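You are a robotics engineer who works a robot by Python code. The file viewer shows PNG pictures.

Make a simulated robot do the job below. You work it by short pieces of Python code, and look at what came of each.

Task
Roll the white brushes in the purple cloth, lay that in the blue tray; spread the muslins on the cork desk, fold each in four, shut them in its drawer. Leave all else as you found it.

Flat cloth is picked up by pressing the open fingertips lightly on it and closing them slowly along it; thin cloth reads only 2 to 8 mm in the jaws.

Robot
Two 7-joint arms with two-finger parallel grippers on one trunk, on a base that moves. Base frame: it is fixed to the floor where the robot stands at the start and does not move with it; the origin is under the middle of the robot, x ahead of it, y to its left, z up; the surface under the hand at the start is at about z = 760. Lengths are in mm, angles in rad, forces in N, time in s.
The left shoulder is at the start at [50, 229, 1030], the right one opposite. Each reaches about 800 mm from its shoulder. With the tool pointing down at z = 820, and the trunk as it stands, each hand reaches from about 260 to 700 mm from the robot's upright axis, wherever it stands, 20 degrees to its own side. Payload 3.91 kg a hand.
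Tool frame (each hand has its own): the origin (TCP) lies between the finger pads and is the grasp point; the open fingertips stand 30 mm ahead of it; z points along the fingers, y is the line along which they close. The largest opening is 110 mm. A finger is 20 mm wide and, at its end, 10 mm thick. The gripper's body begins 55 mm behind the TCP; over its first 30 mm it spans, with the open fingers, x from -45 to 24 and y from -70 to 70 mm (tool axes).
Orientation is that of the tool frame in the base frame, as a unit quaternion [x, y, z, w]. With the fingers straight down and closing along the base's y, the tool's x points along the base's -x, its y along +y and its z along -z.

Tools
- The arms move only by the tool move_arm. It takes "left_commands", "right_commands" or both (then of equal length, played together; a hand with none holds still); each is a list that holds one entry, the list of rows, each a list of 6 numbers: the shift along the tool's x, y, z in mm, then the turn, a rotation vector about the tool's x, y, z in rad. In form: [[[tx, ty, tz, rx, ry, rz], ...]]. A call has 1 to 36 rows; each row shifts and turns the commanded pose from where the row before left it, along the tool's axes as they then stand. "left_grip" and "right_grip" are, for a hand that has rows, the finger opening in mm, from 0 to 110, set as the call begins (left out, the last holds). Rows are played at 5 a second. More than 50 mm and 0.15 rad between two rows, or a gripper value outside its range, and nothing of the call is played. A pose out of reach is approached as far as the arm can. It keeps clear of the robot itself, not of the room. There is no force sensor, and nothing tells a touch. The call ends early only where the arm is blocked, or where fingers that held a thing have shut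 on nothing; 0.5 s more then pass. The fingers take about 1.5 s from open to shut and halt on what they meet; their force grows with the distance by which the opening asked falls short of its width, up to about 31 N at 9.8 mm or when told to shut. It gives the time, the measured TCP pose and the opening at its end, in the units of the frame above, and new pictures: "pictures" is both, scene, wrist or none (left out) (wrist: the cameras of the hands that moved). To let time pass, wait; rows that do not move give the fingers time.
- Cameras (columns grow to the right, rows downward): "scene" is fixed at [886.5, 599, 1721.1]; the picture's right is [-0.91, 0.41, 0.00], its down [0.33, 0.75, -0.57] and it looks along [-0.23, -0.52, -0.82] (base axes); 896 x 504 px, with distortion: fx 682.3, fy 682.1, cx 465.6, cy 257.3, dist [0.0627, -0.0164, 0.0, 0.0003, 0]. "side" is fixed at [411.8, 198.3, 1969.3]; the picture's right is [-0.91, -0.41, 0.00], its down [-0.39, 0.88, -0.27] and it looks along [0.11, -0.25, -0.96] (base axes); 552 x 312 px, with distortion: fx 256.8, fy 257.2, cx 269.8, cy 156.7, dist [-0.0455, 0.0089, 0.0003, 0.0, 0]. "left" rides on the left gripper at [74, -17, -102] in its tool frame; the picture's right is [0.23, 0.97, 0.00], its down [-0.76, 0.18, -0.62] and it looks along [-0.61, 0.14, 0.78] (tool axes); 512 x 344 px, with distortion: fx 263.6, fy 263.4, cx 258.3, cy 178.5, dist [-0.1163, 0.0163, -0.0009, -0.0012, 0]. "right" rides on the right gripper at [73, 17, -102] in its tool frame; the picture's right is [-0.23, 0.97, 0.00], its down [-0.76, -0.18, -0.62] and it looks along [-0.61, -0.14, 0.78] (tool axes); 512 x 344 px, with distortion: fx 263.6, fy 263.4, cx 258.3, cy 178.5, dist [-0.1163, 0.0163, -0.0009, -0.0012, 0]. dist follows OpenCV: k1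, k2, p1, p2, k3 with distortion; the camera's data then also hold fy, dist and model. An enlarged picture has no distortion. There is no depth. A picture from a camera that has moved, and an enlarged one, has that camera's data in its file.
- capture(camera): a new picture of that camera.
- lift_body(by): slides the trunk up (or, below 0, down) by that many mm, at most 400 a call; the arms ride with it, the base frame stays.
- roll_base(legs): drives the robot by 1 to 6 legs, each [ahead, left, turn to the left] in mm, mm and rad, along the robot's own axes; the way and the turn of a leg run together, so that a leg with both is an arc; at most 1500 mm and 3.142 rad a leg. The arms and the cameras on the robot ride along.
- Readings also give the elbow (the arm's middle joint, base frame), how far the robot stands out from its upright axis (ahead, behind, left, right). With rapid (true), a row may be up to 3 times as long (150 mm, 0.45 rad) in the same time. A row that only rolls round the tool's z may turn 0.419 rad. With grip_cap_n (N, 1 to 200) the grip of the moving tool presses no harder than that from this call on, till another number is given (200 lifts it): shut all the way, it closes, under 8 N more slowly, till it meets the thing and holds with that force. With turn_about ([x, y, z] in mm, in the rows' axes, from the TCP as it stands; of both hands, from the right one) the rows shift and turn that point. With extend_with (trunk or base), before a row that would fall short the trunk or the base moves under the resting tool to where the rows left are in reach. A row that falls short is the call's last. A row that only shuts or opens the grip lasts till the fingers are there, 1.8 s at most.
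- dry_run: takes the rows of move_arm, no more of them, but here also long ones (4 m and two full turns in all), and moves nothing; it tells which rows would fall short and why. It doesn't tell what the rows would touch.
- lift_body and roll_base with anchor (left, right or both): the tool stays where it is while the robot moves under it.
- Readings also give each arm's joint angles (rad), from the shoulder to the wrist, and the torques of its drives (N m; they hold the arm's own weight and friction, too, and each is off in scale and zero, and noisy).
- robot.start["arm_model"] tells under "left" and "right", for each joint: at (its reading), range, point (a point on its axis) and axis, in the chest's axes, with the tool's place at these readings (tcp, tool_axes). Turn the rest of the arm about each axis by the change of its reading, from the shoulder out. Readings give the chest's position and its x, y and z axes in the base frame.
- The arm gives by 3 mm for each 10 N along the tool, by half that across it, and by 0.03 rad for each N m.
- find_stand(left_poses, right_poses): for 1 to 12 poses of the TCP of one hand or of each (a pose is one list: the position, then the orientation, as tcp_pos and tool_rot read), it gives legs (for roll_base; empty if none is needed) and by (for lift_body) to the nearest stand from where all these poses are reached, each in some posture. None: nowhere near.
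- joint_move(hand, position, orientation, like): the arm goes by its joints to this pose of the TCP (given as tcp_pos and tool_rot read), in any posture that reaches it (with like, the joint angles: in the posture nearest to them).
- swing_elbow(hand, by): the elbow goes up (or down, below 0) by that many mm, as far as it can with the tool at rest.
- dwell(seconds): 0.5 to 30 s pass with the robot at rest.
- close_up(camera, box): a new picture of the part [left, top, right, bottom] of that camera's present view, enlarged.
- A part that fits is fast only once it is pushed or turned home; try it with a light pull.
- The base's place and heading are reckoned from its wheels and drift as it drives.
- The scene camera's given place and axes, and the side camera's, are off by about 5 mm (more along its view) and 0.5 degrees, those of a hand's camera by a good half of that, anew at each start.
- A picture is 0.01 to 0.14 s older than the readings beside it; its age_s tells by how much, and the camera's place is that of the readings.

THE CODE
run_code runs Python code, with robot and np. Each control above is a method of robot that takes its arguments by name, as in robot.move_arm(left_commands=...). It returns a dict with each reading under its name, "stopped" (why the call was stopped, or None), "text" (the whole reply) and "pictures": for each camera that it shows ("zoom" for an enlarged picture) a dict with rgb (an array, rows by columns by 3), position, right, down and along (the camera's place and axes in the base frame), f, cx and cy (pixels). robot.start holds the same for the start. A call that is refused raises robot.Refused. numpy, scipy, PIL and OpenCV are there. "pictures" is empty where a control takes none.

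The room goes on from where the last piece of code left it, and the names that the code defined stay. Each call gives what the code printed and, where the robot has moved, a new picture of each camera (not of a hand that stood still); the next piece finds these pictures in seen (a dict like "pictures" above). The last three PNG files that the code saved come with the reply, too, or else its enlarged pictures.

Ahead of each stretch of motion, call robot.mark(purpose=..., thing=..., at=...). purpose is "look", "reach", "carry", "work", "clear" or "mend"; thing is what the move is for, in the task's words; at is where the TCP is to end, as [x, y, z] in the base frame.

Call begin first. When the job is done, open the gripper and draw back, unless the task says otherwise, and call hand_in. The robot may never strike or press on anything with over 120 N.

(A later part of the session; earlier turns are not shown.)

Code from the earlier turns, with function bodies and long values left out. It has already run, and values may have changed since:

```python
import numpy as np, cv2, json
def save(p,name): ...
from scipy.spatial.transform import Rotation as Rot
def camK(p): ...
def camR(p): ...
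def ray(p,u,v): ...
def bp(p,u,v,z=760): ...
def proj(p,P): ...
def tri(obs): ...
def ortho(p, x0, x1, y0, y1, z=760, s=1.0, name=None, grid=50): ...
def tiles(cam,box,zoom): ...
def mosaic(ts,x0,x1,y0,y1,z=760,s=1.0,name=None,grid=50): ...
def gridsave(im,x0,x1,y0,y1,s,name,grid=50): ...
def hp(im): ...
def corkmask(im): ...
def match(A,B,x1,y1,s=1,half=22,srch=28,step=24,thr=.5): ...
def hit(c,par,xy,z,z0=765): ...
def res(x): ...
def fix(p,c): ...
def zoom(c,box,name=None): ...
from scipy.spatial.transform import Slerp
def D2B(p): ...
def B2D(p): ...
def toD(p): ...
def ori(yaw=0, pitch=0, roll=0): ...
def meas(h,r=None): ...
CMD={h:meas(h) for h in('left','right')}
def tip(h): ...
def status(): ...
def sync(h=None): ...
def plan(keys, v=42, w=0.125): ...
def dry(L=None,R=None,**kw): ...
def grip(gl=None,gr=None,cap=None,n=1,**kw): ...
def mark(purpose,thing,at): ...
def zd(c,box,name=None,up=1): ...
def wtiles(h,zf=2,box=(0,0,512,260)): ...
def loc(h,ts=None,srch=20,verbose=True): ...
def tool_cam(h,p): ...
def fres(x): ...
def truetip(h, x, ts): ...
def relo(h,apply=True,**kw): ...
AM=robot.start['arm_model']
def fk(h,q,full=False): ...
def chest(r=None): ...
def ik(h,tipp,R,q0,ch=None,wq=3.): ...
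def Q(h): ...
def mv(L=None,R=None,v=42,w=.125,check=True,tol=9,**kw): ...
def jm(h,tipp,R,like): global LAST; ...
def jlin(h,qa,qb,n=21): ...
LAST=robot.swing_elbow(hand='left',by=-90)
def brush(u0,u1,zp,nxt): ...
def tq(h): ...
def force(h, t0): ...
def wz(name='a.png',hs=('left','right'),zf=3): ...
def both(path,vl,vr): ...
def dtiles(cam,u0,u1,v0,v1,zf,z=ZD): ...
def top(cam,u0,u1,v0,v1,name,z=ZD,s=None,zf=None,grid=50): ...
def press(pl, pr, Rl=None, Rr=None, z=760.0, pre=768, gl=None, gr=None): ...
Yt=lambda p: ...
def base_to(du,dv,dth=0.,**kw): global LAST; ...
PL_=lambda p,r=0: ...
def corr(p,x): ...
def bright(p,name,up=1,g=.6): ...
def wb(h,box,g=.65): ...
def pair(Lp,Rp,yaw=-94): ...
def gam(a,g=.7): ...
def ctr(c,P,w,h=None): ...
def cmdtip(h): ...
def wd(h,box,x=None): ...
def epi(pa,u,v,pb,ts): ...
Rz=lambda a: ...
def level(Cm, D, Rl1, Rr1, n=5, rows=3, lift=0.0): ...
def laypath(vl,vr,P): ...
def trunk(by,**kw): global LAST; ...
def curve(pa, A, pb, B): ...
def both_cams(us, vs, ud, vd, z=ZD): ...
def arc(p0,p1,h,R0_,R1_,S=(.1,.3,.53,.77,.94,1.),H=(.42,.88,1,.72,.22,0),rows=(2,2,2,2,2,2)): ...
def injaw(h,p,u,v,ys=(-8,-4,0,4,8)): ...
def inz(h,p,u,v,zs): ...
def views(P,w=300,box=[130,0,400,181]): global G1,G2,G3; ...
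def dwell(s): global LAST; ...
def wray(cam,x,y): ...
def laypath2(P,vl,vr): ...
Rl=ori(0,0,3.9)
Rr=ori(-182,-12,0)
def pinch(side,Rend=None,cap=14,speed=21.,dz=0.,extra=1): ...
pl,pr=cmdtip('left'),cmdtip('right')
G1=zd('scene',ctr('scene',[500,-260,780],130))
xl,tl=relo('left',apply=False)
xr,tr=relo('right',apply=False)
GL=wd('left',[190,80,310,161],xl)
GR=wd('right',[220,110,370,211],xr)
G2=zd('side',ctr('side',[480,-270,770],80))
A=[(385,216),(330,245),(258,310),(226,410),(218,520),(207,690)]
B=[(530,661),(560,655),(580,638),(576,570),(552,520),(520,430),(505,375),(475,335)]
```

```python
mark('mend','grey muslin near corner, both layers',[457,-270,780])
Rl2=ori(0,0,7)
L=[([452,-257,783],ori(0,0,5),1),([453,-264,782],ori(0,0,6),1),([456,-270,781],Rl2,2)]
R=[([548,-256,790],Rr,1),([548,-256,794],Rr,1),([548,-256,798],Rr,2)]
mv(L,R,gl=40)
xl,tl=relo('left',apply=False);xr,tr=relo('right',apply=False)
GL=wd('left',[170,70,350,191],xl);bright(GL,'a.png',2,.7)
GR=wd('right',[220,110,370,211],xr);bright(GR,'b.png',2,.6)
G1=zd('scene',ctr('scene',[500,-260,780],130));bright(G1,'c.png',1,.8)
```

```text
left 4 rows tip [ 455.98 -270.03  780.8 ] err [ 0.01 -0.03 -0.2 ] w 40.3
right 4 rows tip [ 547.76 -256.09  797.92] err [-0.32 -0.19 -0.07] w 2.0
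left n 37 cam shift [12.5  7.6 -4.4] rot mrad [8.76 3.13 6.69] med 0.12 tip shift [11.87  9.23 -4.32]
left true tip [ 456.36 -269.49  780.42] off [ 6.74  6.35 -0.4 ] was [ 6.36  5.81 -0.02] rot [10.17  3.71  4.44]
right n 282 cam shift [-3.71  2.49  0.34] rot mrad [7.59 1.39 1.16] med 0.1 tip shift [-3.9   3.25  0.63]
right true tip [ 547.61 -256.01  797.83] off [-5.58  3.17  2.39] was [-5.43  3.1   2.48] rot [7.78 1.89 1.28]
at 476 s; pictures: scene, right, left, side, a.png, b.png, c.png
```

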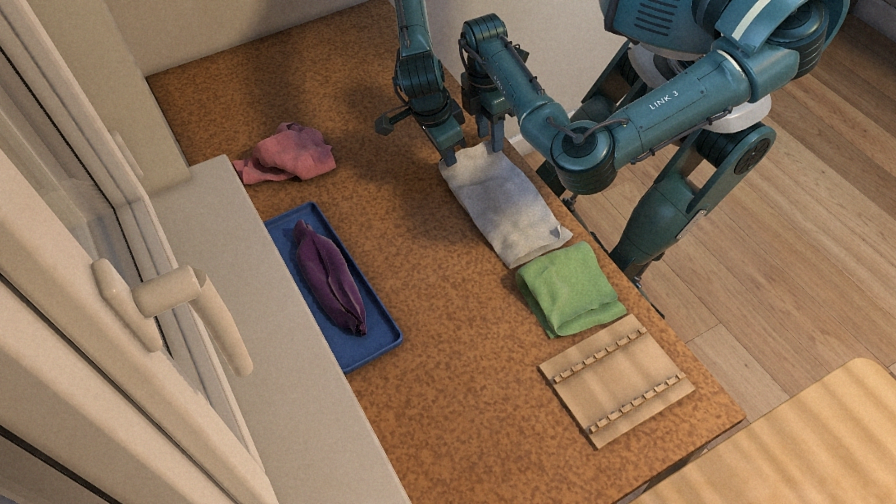

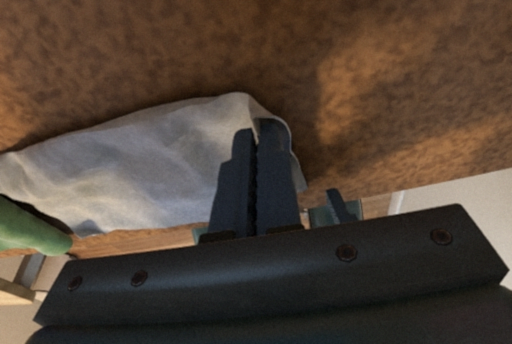

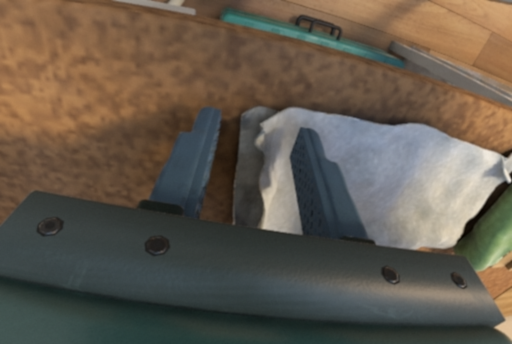

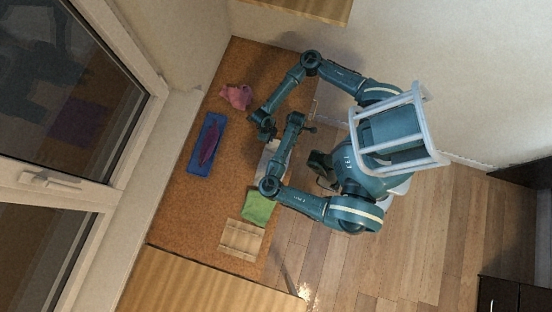

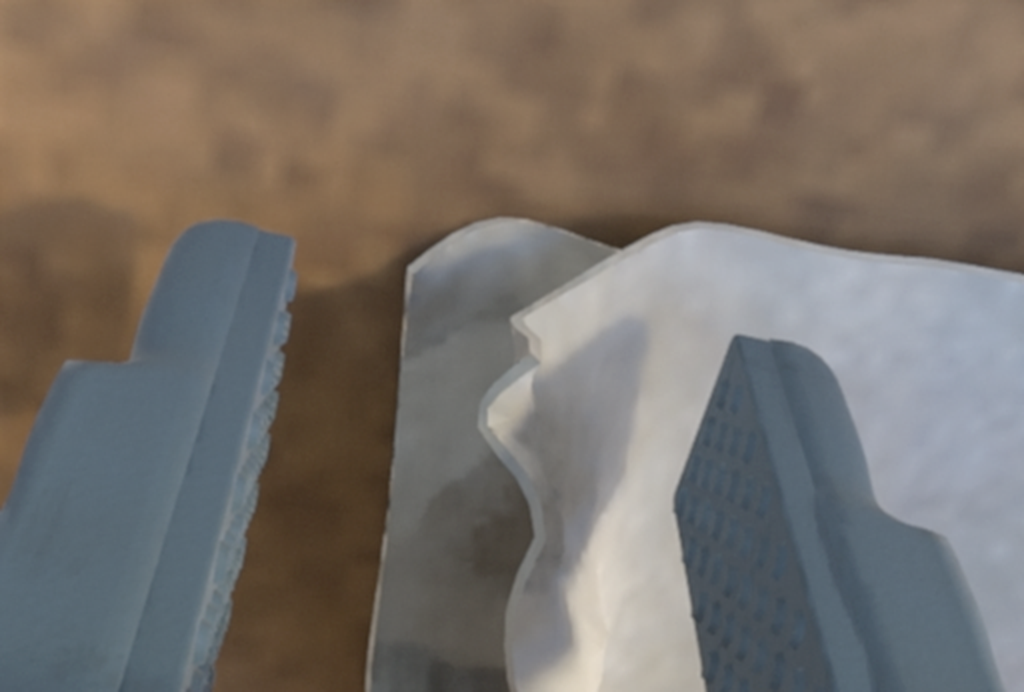

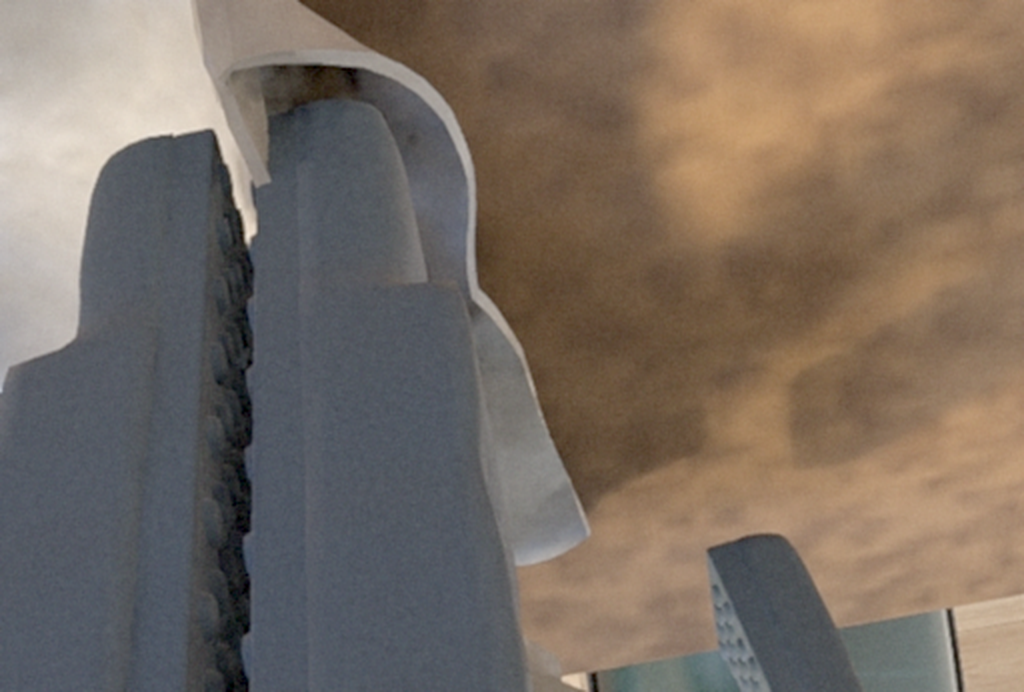

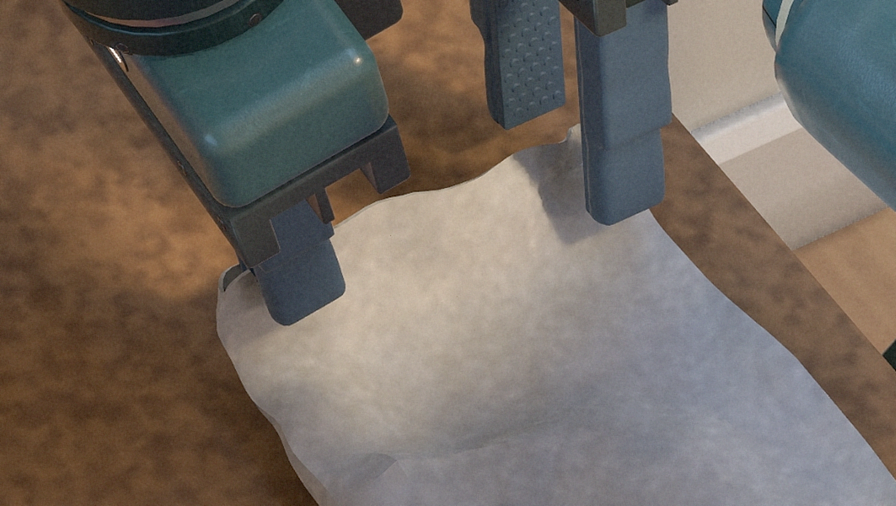

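```python
print(tri([(GL,407/2,268/2),(GR,589/2,536/2)]))
A=[(500,218),(450,236),(407,268),(400,370),(388,520),(367,690)]
B=[(520,566),(555,555),(589,536),(565,475),(540,410),(525,355),(500,315),(478,290)]
curve(GL,[(a/2,b/2) for a,b in A],GR,[(a/2,b/2) for a,b in B])
for px in [(511,320),(480,420),(535,530),(505,640),(690,222)]:
    print(px,[bp(GL,px[0]/2,px[1]/2,z).round(1) for z in(775,785,795)])
```

```text
(array([ 452.1 , -278.39,  768.34]), [array([0.5, 0.1]), array([ 0.5, -0.2])])
(250.0, 109.0) [ 445.9 -269.8  766.5] 0.1
(225.0, 118.0) [ 448.4 -274.6  767.2] 0.1
(203.5, 134.0) [ 461.9 -274.9  747.4] 0.1
(200.0, 185.0) [ 462.8 -277.4  770.4] 0.1
(194.0, 260.0) [ 489.  -273.1  760.7] 0.1
(183.5, 345.0) [ 487.4 -278.   794.1] 0.1
(511, 320) [array([ 452.8, -268.2,  775. ]), array([ 447.8, -270.8,  785. ]), array([ 442.9, -273.4,  795. ])]
(480, 420) [array([ 464.8, -268.7,  775. ]), array([ 459. , -271.2,  785. ]), array([ 453.1, -273.8,  795. ])]
(535, 530) [array([ 478.1, -259.2,  775. ]), array([ 471.2, -262.5,  785. ]), array([ 464.3, -265.8,  795. ])]
(505, 640) [array([ 494.5, -258.8,  775. ]), array([ 486.4, -262.1,  785. ]), array([ 478.2, -265.4,  795. ])]
(690, 222) [array([ 439.5, -253.1,  775. ]), array([ 435.5, -256.9,  785. ]), array([ 431.6, -260.6,  795. ])]
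at 476 s; pictures: none, as the robot has not moved
```

```python
def scoop(h,s,dz,over=25,cap=14,speed=21.):
    w0=LAST[h+'_gripper_width'];R=CMD[h][1];E=cmdtip(h)+s*w0/2*R.apply([0,1,0]);ks=[]
    n=int(np.ceil(w0/speed/.2))
    for i in range(1,n+2):
        w=max(2,w0-speed*.2*i);ks.append((E+[0,0,dz*min(1,(w0-w)/over)]-s*w/2*R.apply([0,1,0]),R,1))
    mv(**{'L' if h=='left' else 'R':ks,'gl' if h=='left' else 'gr':0},cap=cap)
Rl2=ori(0,0,5.5)
mv(L=[([462,-270,772],Rl2,1),([463,-270,762],Rl2,2)],R=[([548,-256,802],Rr,1),([548,-255,806],Rr,2)])
GL=wd('left',[170,70,350,191],xl);bright(GL,'a.png',2,.7)
GR=wd('right',[220,110,370,211],xr);bright(GR,'b.png',2,.6)
```

```text
left 3 rows tip [ 462.62 -270.6   764.09] err [-0.3  -0.37  2.12] w 39.9
right 3 rows tip [ 548.02 -254.71  805.92] err [-0.06  0.19 -0.07] w 2.0
at 477 s; pictures: scene, right, left, side, a.png, b.png
```

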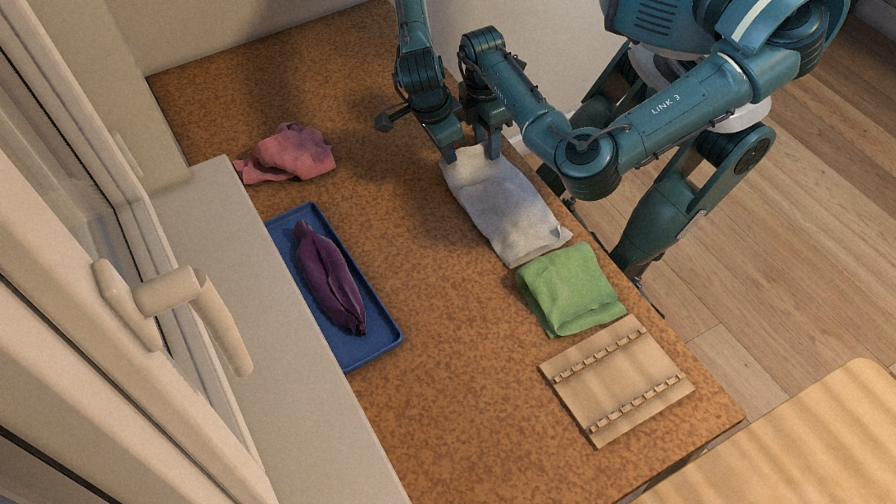

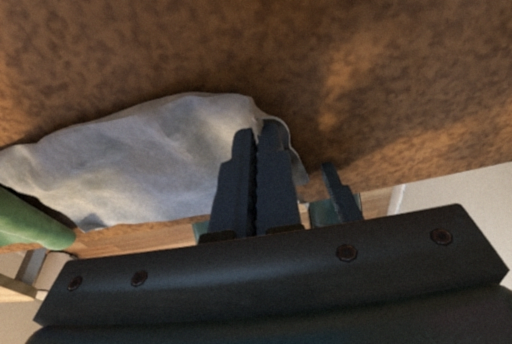

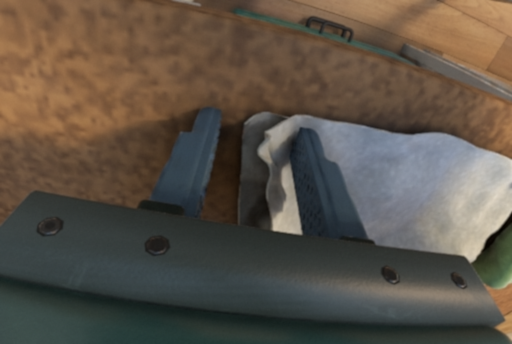

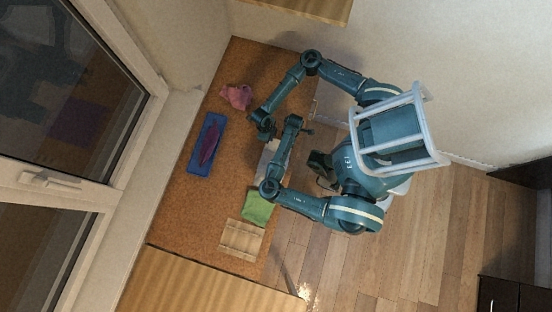

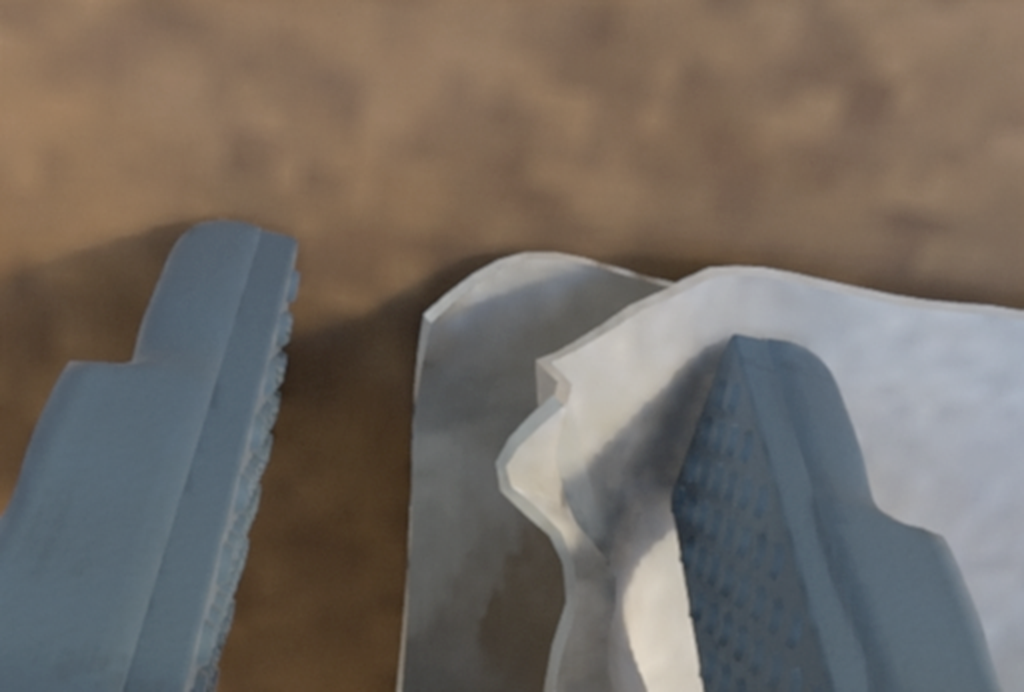

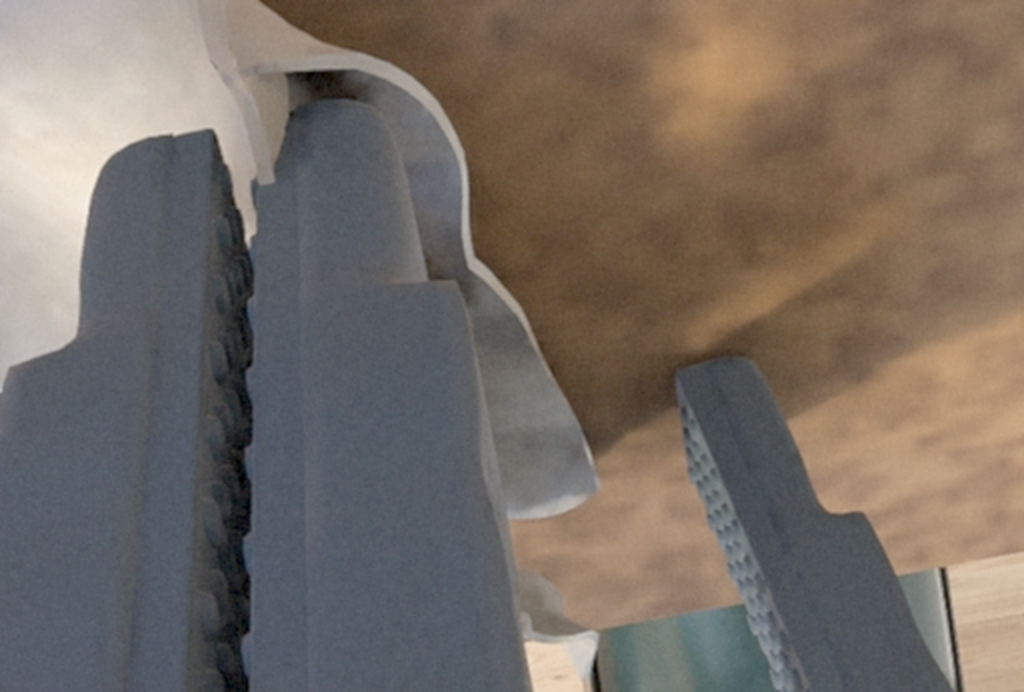

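```python
print(tri([(GL,424/2,316/2),(GR,598/2,488/2)]))
scoop('left',1,-2.0)
pl=cmdtip('left');print(pl)
mv(L=[([461,pl[1]+5,788],Rl2,2)],R=[([549,-250,798],Rr,2)])
GL=wd('left',[170,70,350,191],xl);bright(GL,'a.png',2,.7)
GR=wd('right',[200,80,380,201],xr);bright(GR,'b.png',2,.6)
```

```text
(array([ 455.07, -279.38,  770.09]), [array([-0.2, -0. ]), array([-0.2,  0. ])])
left 11 rows tip [ 462.68 -251.98  762.99] err [-0.29 -0.61  1.2 ] w 3.3
[ 463.   -251.14  761.82]
left 2 rows tip [ 461.54 -245.84  788.21] err [0.68 0.34 0.22] w 3.3
right 2 rows tip [ 549.4  -249.63  796.92] err [ 0.32  0.27 -1.07] w 2.0
at 480 s; pictures: scene, right, left, side, a.png, b.png
```

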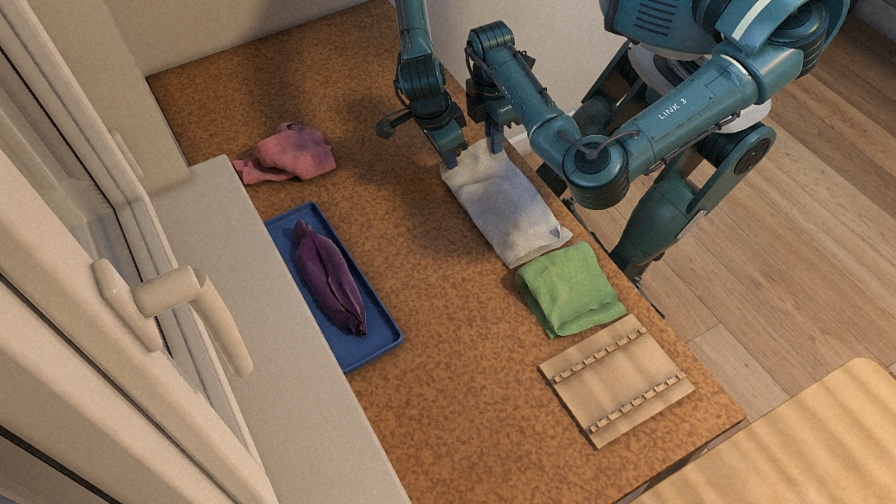

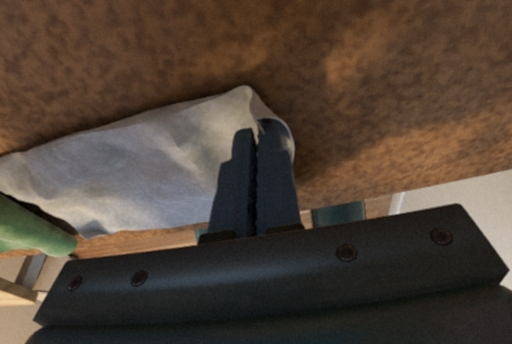

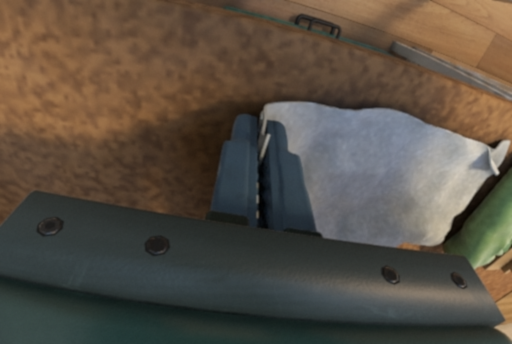

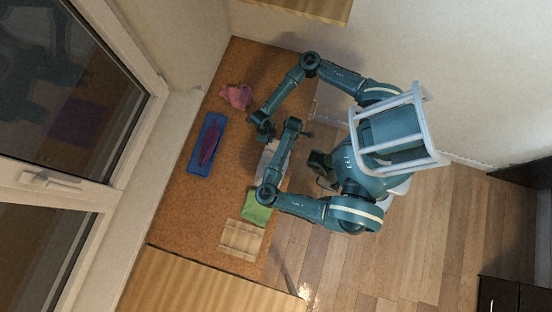

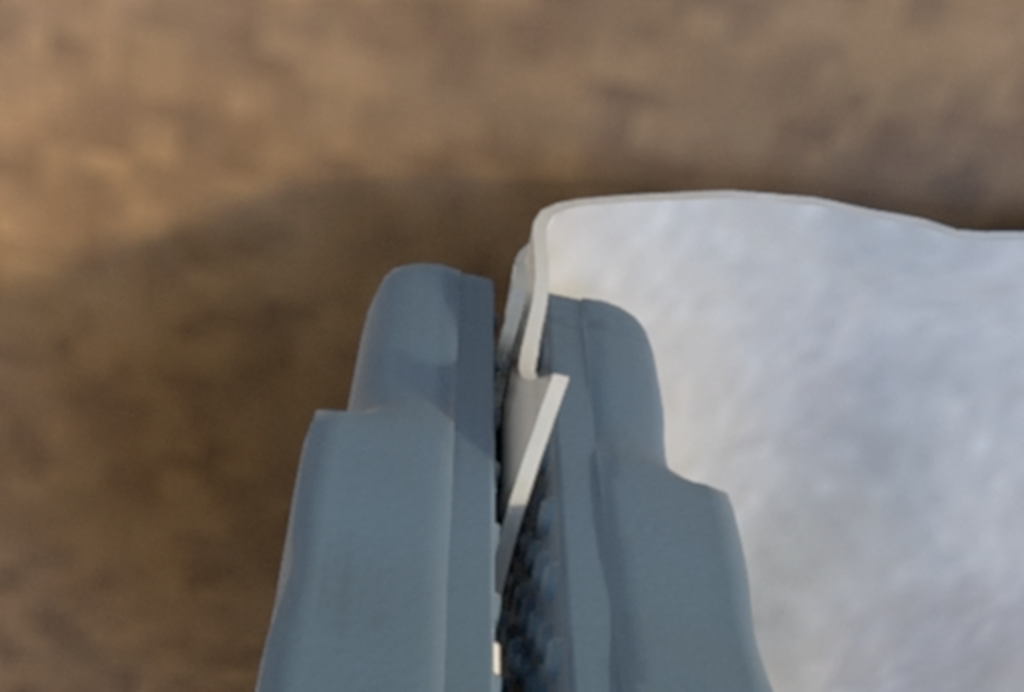

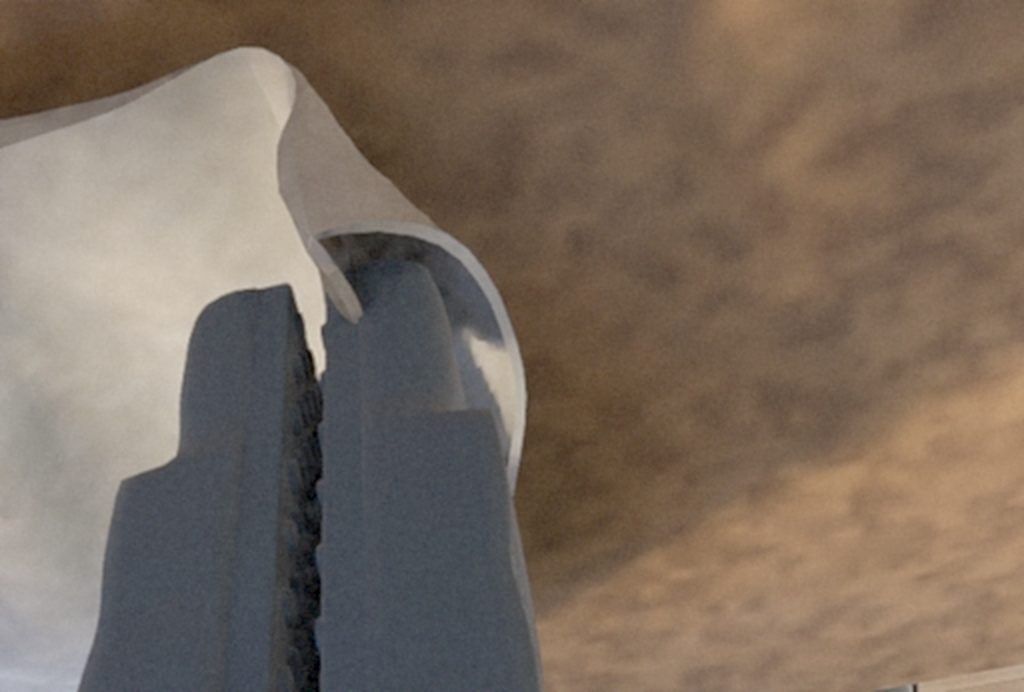

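```python
mark('work','grey muslin second fold',[461,-55,778])
S=(.14,.34,.55,.78,.94,1.);H=(.5,.9,1,.72,.24,0)
KL=arc(cmdtip('left'),[461,-54,779],58,Rl2,ori(0,0,-6),S,H);KR=arc(cmdtip('right'),[549,-56,781],52,Rr,ori(-182,-12,-8),S,H)
mv(L=KL,R=KR)
status()
xl,tl=relo('left',apply=False)
GL=wd('left',[110,20,400,215],xl);bright(GL,'a.png',2,.8)
GR=wd('right',[110,20,400,215],xr);bright(GR,'b.png',2,.8)
G1=zd('scene',ctr('scene',[500,-90,780],170));bright(G1,'c.png',1,.8)
```

```text
right hand would fall short: row 12 (row 12: joint 2 at its end (1 is at the shoulder); short by 3.0 mm and 0.0 rad; the last pose is in reach with the trunk moved by -50.0 mm; with extend_with the robot looks for a place from which the rows are in reach)
Traceback (most recent call last):
  File "code210", line 4, in <module>
    mv(L=KL,R=KR)
    ~~^^^^^^^^^^^
  File "code16", line 10, in mv
    print(r['text']);raise RuntimeError('dry run')
                     ^^^^^^^^^^^^^^^^^^^^^^^^^^^^^
RuntimeError: dry run
at 480 s; pictures: scene, side
```

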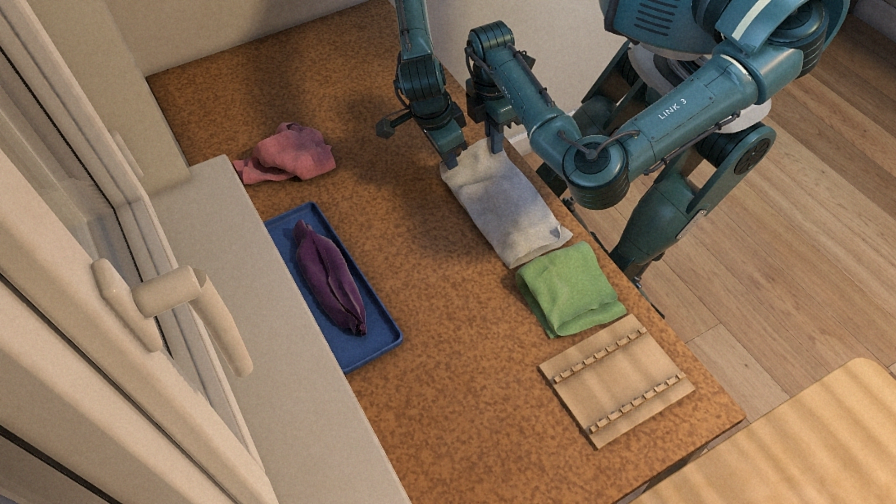

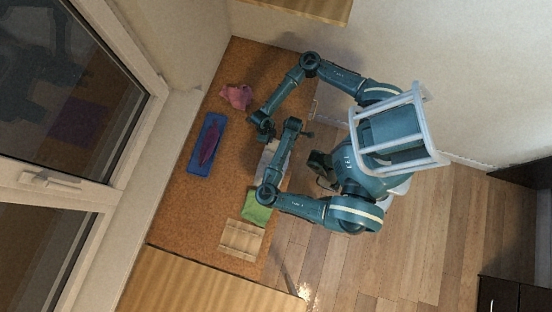

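```python
KL=arc(cmdtip('left'),[461,-54,779],58,Rl2,ori(0,0,-4),S,H);KR=arc(cmdtip('right'),[549,-56,781],52,Rr,ori(-182,-12,-1),S,H)
dry(KL+[([461,-46,779],ori(0,0,0),2),([461,-28,779],ori(0,0,4),2),([461,-28,820],ori(0,0,4),2)],KR+[([549,-48,781],ori(-182,-12,2),2),([549,-30,781],ori(-182,-12,7),2),([549,-30,820],ori(-182,-12,7),2)])
mv(L=KL,R=KR)
status()
xl,tl=relo('left',apply=False)
GL=wd('left',[110,20,400,215],xl);bright(GL,'a.png',2,.8)
GR=wd('right',[110,20,400,215],xr);bright(GR,'b.png',2,.8)
G1=zd('scene',ctr('scene',[500,-90,780],170));bright(G1,'c.png',1,.8)
```

```text
18 rows: every row is in reach
left 12 rows tip [461.37 -54.04 779.06] err [0.55 0.01 0.05] w 3.3
right 12 rows tip [549.21 -56.24 780.63] err [ 0.17 -0.38 -0.36] w 2.0
left tip [461.37 -54.04 779.06] meas-cmd [0.55 0.01 0.05] rot err mrad [-1.96  5.96 -3.55] w 3.3 elb [ 389.  249. 1015.]
   q [1.14, 0.84, -1.51, 2.23, 1.2, -1.47, 1.4] tq [8.95, 1.55, 5.54, 2.56, 0.16, 0.11, -0.02]
right tip [549.21 -56.24 780.63] meas-cmd [ 0.17 -0.38 -0.36] rot err mrad [ 4.65 -1.59 -0.76] w 2.0 elb [ 462. -317. 1053.]
   q [1.4, -0.3, -1.74, 0.85, 1.71, -1.47, -1.98] tq [16.1, 0.22, 7.17, 1.68, 0.11, 0.13, -0.22]
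t 482.9 stopped None chest [ 128.88 -193.03 1106.9 ]
left n 5 cam shift [ 9.45 10.77 -5.45] rot mrad [ 4.31 -1.35  3.94] med 0.15 tip shift [ 9.6  11.64 -5.31]
left true tip [459.47 -50.25 778.18] off [ 4.46  9.6  -0.9 ] was [ 6.36  5.81 -0.02] rot [ 5.71 -1.22  1.61]
at 483 s; pictures: scene, right, left, side, a.png, b.png, c.png
```

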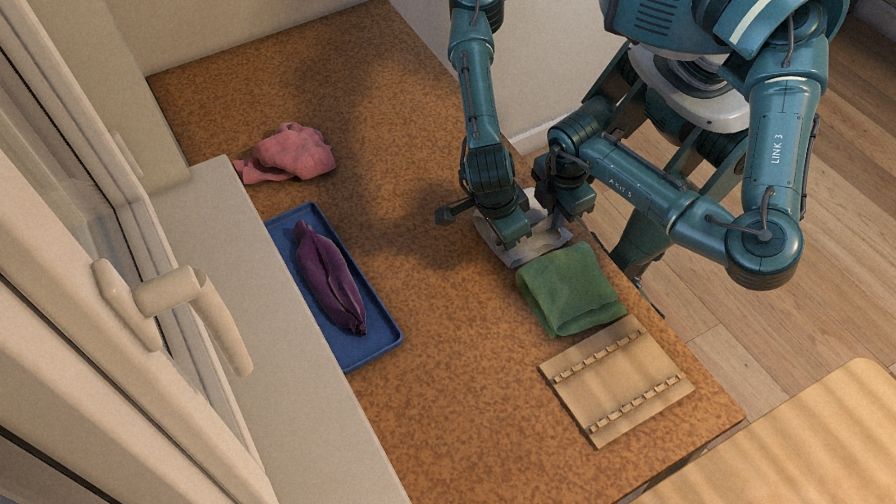

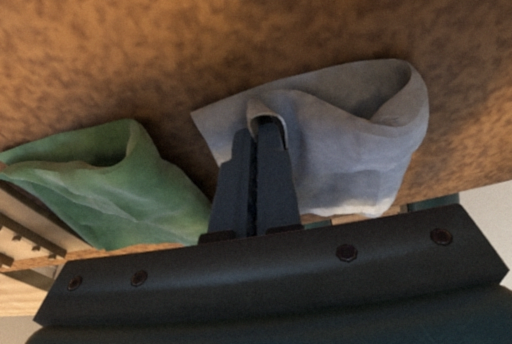

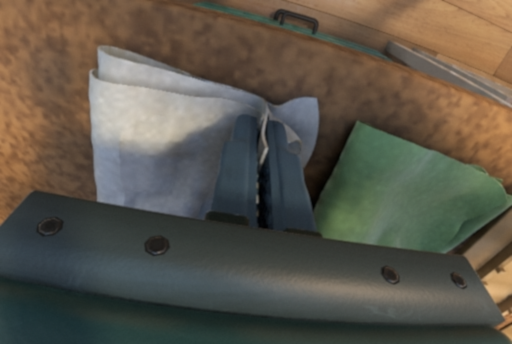

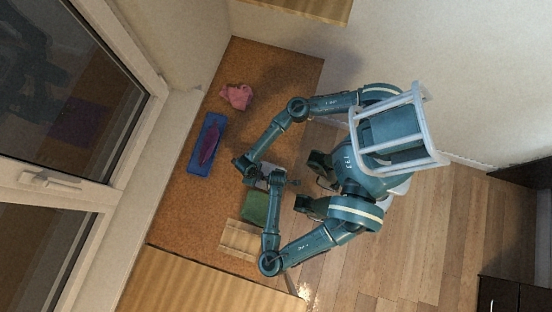

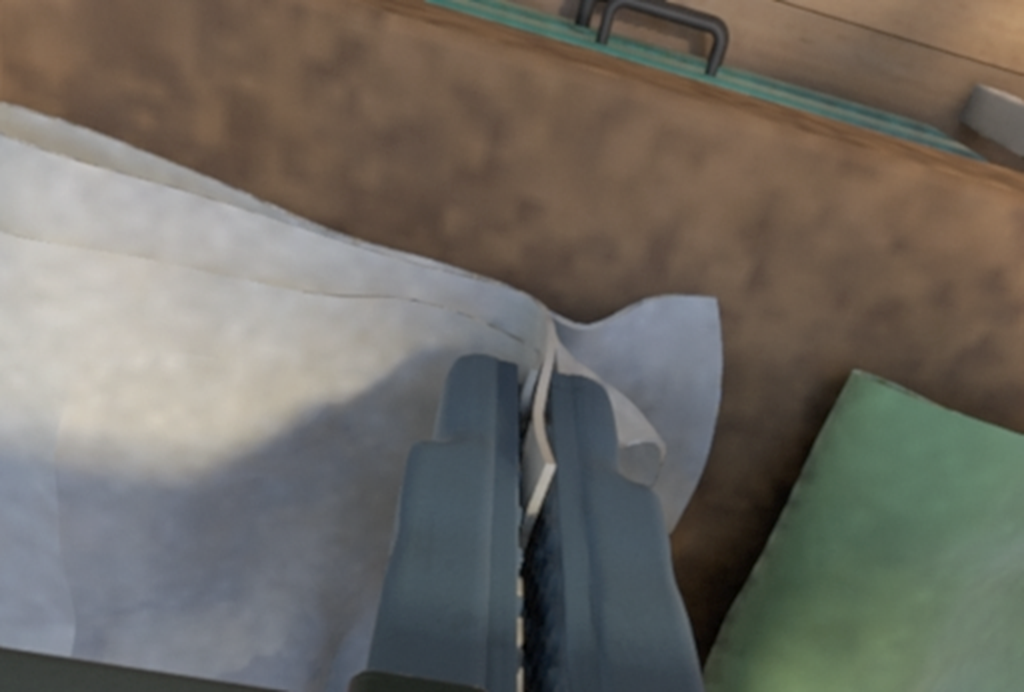

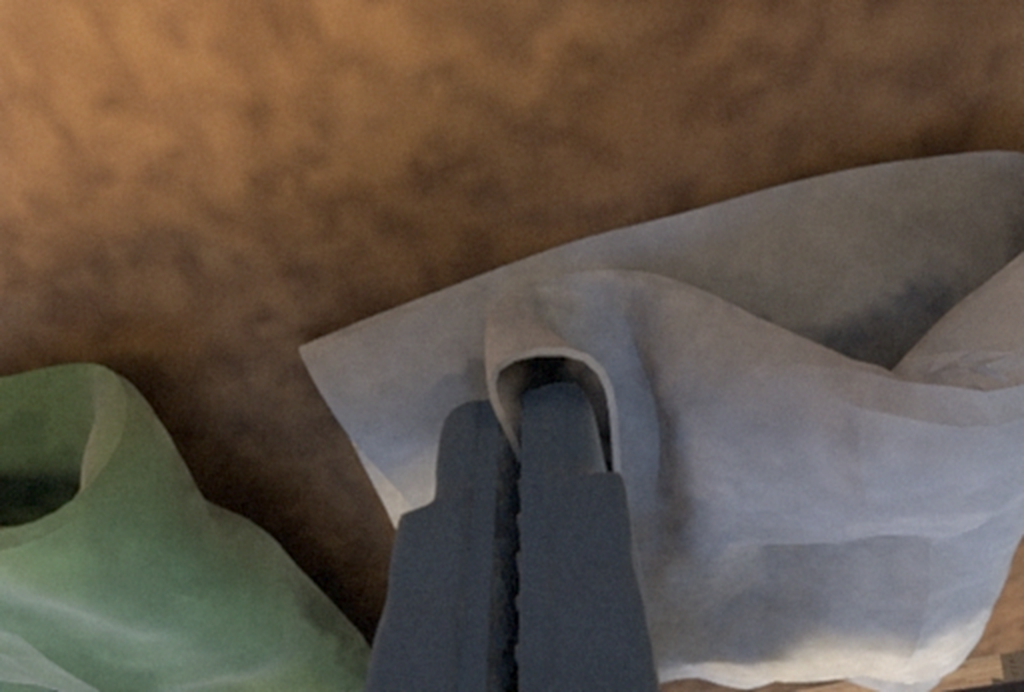

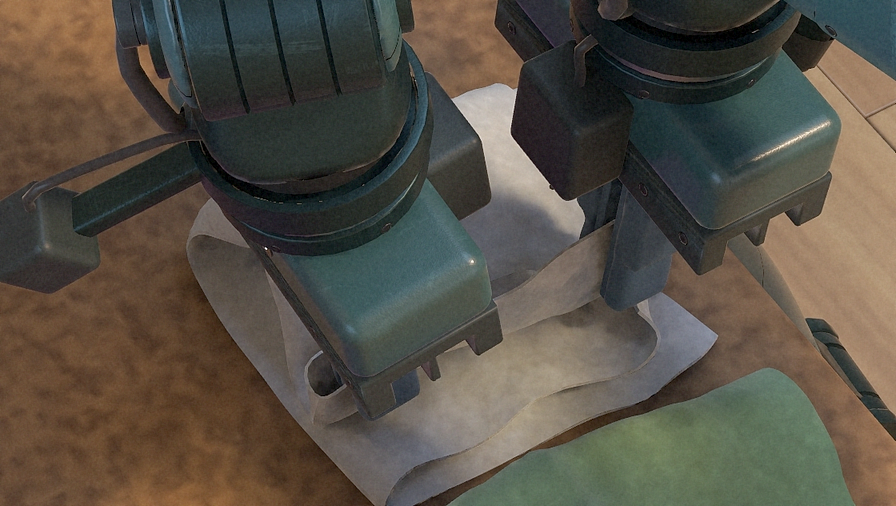

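```python
mark('clear','grey muslin',[461,-28,820])
mv(L=[([461,-48,779.5],ori(0,0,0),2),([461,-29,779.5],ori(0,0,4),2),([461,-27,820],ori(0,0,4),3)],
   R=[([549,-50,781],ori(-182,-12,2),2),([549,-33,782],ori(-182,-12,7),2),([549,-31,822],ori(-182,-12,7),3)],gl=15,gr=15)
GL=wd('left',[60,0,400,228],xl);bright(GL,'a.png',2,.8)
GR=wd('right',[110,0,450,228],xr);bright(GR,'b.png',2,.8)
G1=zd('scene',ctr('scene',[500,-90,780],170));bright(G1,'c.png',1,.8)
```

```text
left 7 rows tip [461.66 -26.87 820.44] err [0.66 0.24 0.45] w 14.9
right 7 rows tip [548.85 -30.98 822.05] err [-0.12  0.08  0.05] w 14.9
at 485 s; pictures: scene, right, left, side, a.png, b.png, c.png
```

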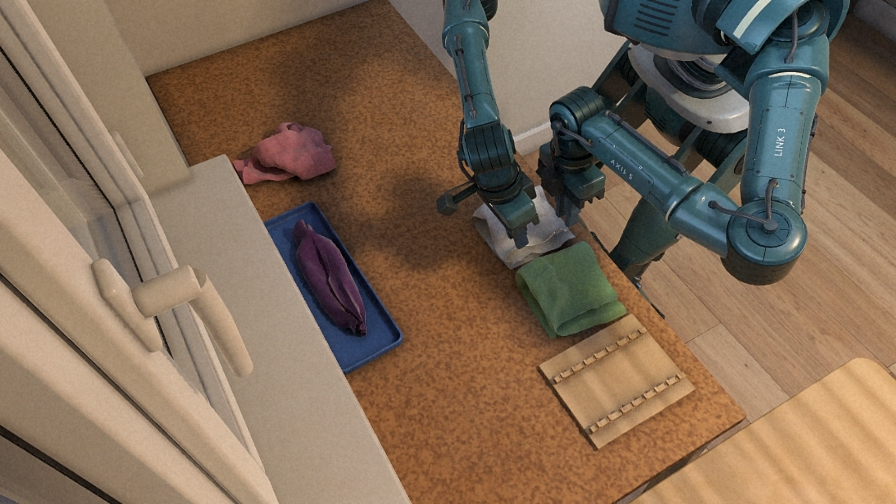

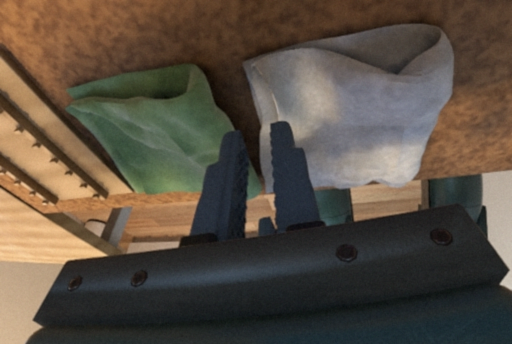

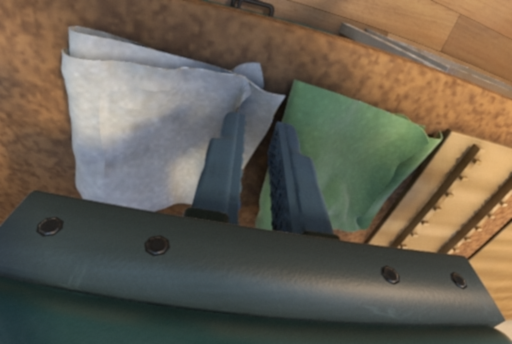

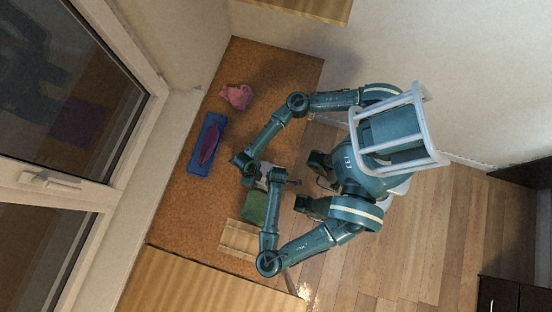

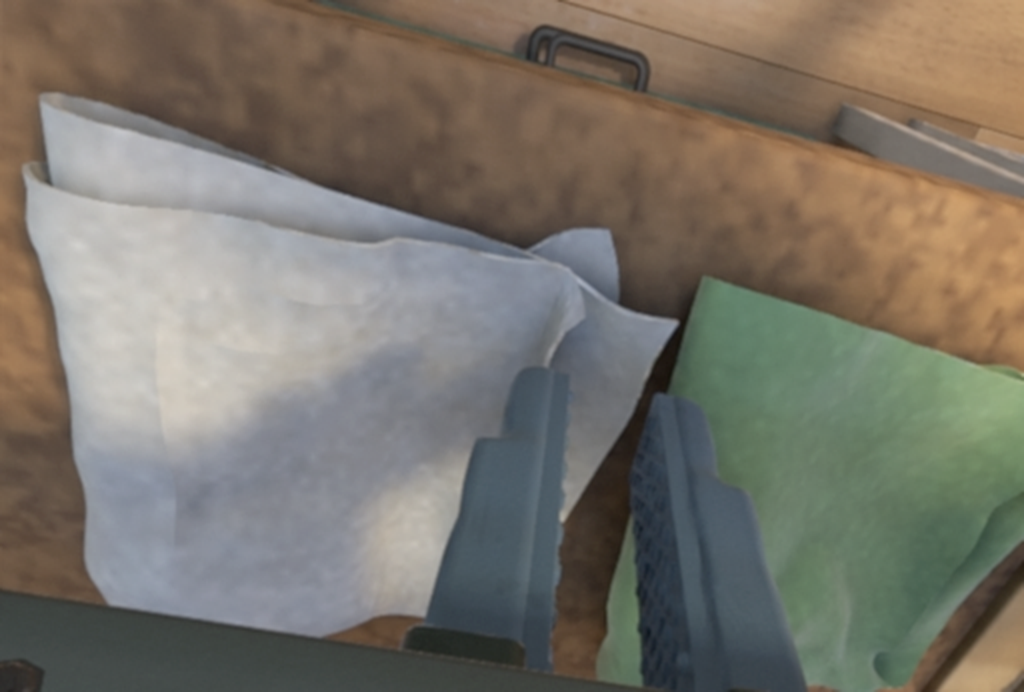

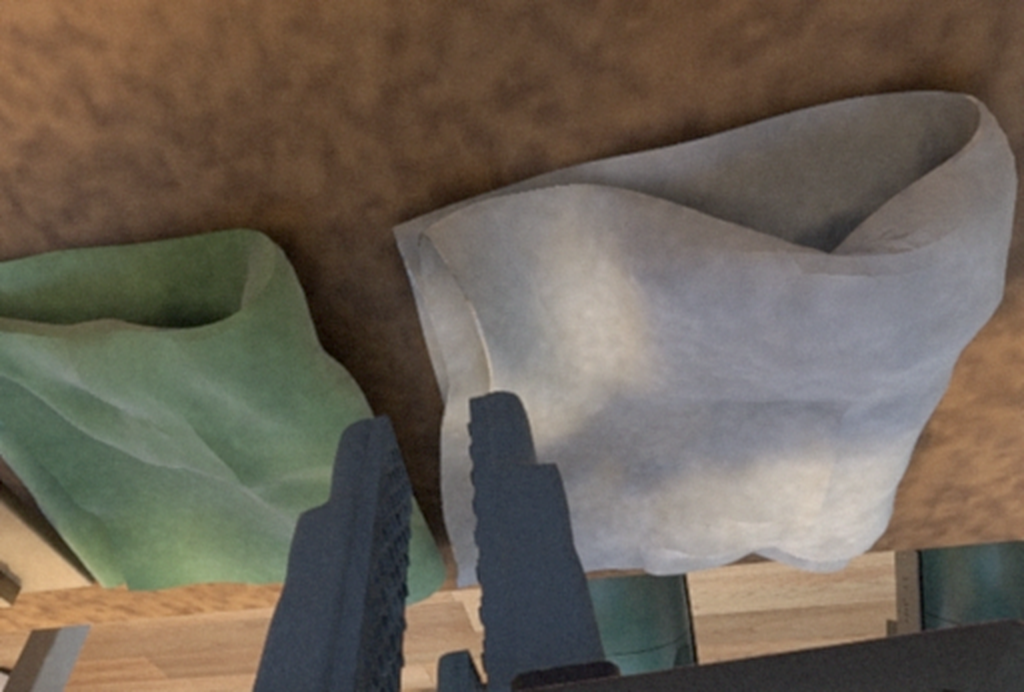

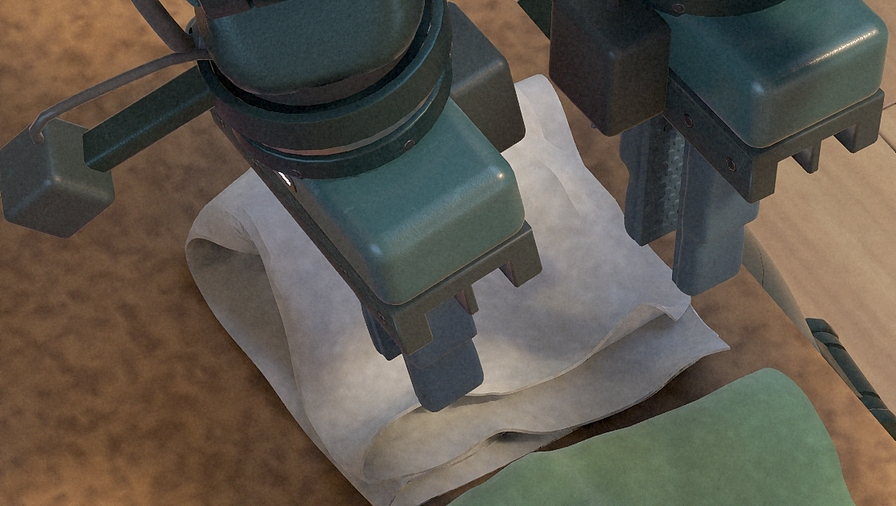

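```python
G1=zd('scene',ctr('scene',[795,-450,785],140));bright(G1,'a.png',1,.8)
G2=zd('side',ctr('side',[795,-450,785],80));bright(G2,'b.png',2,.8)
for n,P in(('P1',(734,-473,797.6)),('P2',(886,-481,767.6)),('P3',(711,-426,772)),('E',(722,-381,770))):
    print(n,proj(G1,np.array(P,float)).round(),(2*proj(G2,np.array(P,float))).round())
top('side',660,930,-580,-330,'c.png',z=790)
print(np.round(AM['left']['range'],2),np.round(AM['right']['range'],2))
```

```text
P1 [[606.  99.]] [[727. 302.]]
P2 [[134. 346.]] [[367. 219.]]
P3 [[756. 231.]] [[750. 460.]]
E [[786. 347.]] [[683. 558.]]
[[-1.15  2.97]
 [-0.4   2.57]
 [-2.57  2.57]
 [ 0.03  2.51]
 [-2.86  2.86]
 [-2.01  2.01]
 [-3.    3.  ]] [[-1.15  2.97]
 [-0.4   2.57]
 [-2.57  2.57]
 [ 0.03  2.51]
 [-2.86  2.86]
 [-2.01  2.01]
 [-3.    3.  ]]
at 485 s; pictures: a.png, b.png, c.png
```

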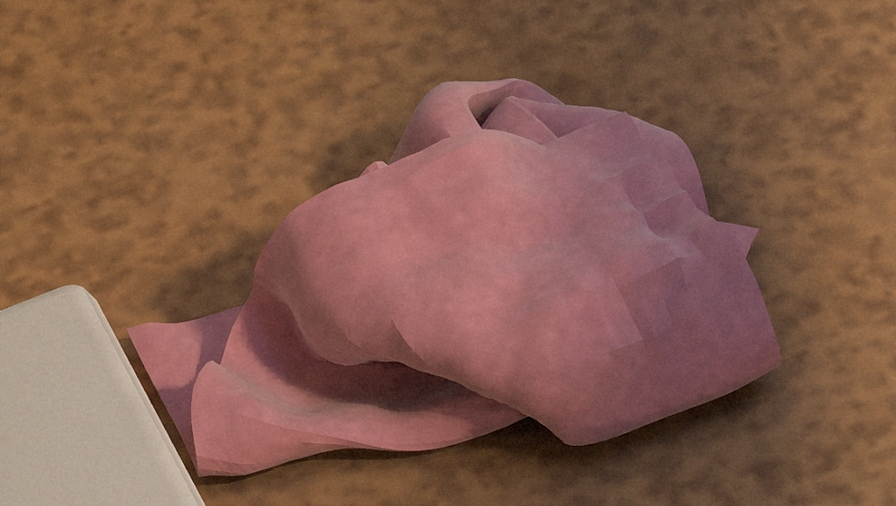

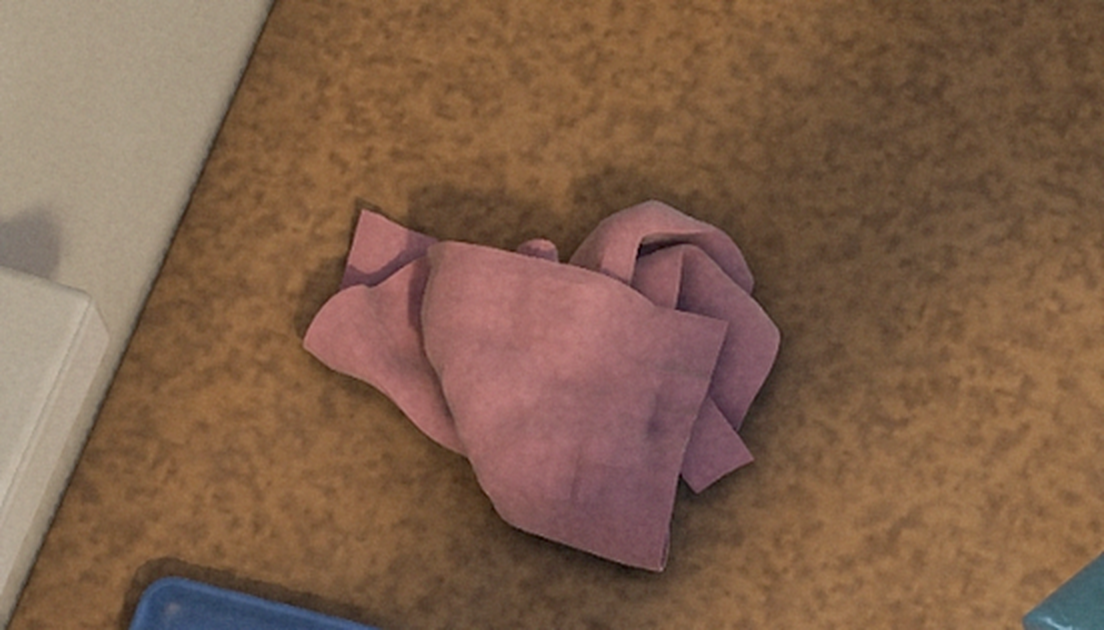

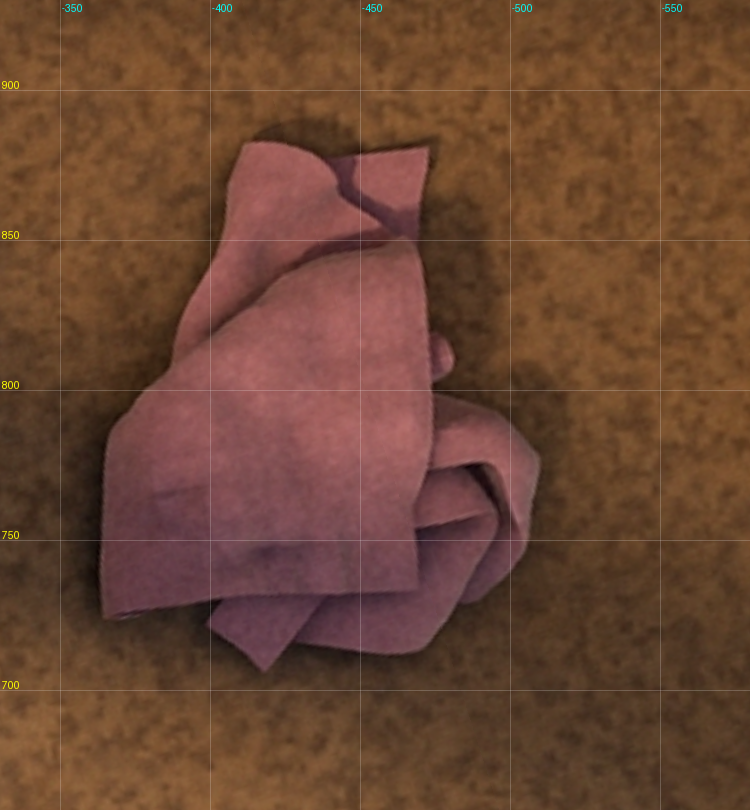

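```python
print('P1',tri([(G1,627,112),(G2,727/2,321/2)]))
print('P3',tri([(G1,759,229),(G2,753/2,460/2)]))
print('E',tri([(G1,780,365),(G2,662/2,571/2)]))
print('P2',tri([(G1,128,329),(G2,363/2,209/2)]))
print('under',tri([(G1,512,96),(G2,688/2,244/2)]))
G1=zd('scene',ctr('scene',[745,-470,790],80));bright(G1,'a.png',1,.7)
G2=zd('side',ctr('side',[745,-470,790],44));bright(G2,'b.png',2,.7)
```

```text
P1 (array([ 730.92, -464.95,  798.08]), [array([-1.1, -0.9]), array([0.4, 0.6])])
P3 (array([ 709.82, -426.66,  771.55]), [array([ 0.4, -0.1]), array([ 0.1, -0. ])])
E (array([ 727.11, -372.21,  773.3 ]), [array([0.6, 0. ]), array([ 0. , -0.1])])
P2 (array([ 885.69, -480.34,  775.48]), [array([ 0. , -0.3]), array([0.2, 0.1])])
under (array([ 756.67, -493.86,  793.11]), [array([-1.2, -0.9]), array([0.4, 0.6])])
at 485 s; pictures: a.png, b.png
```

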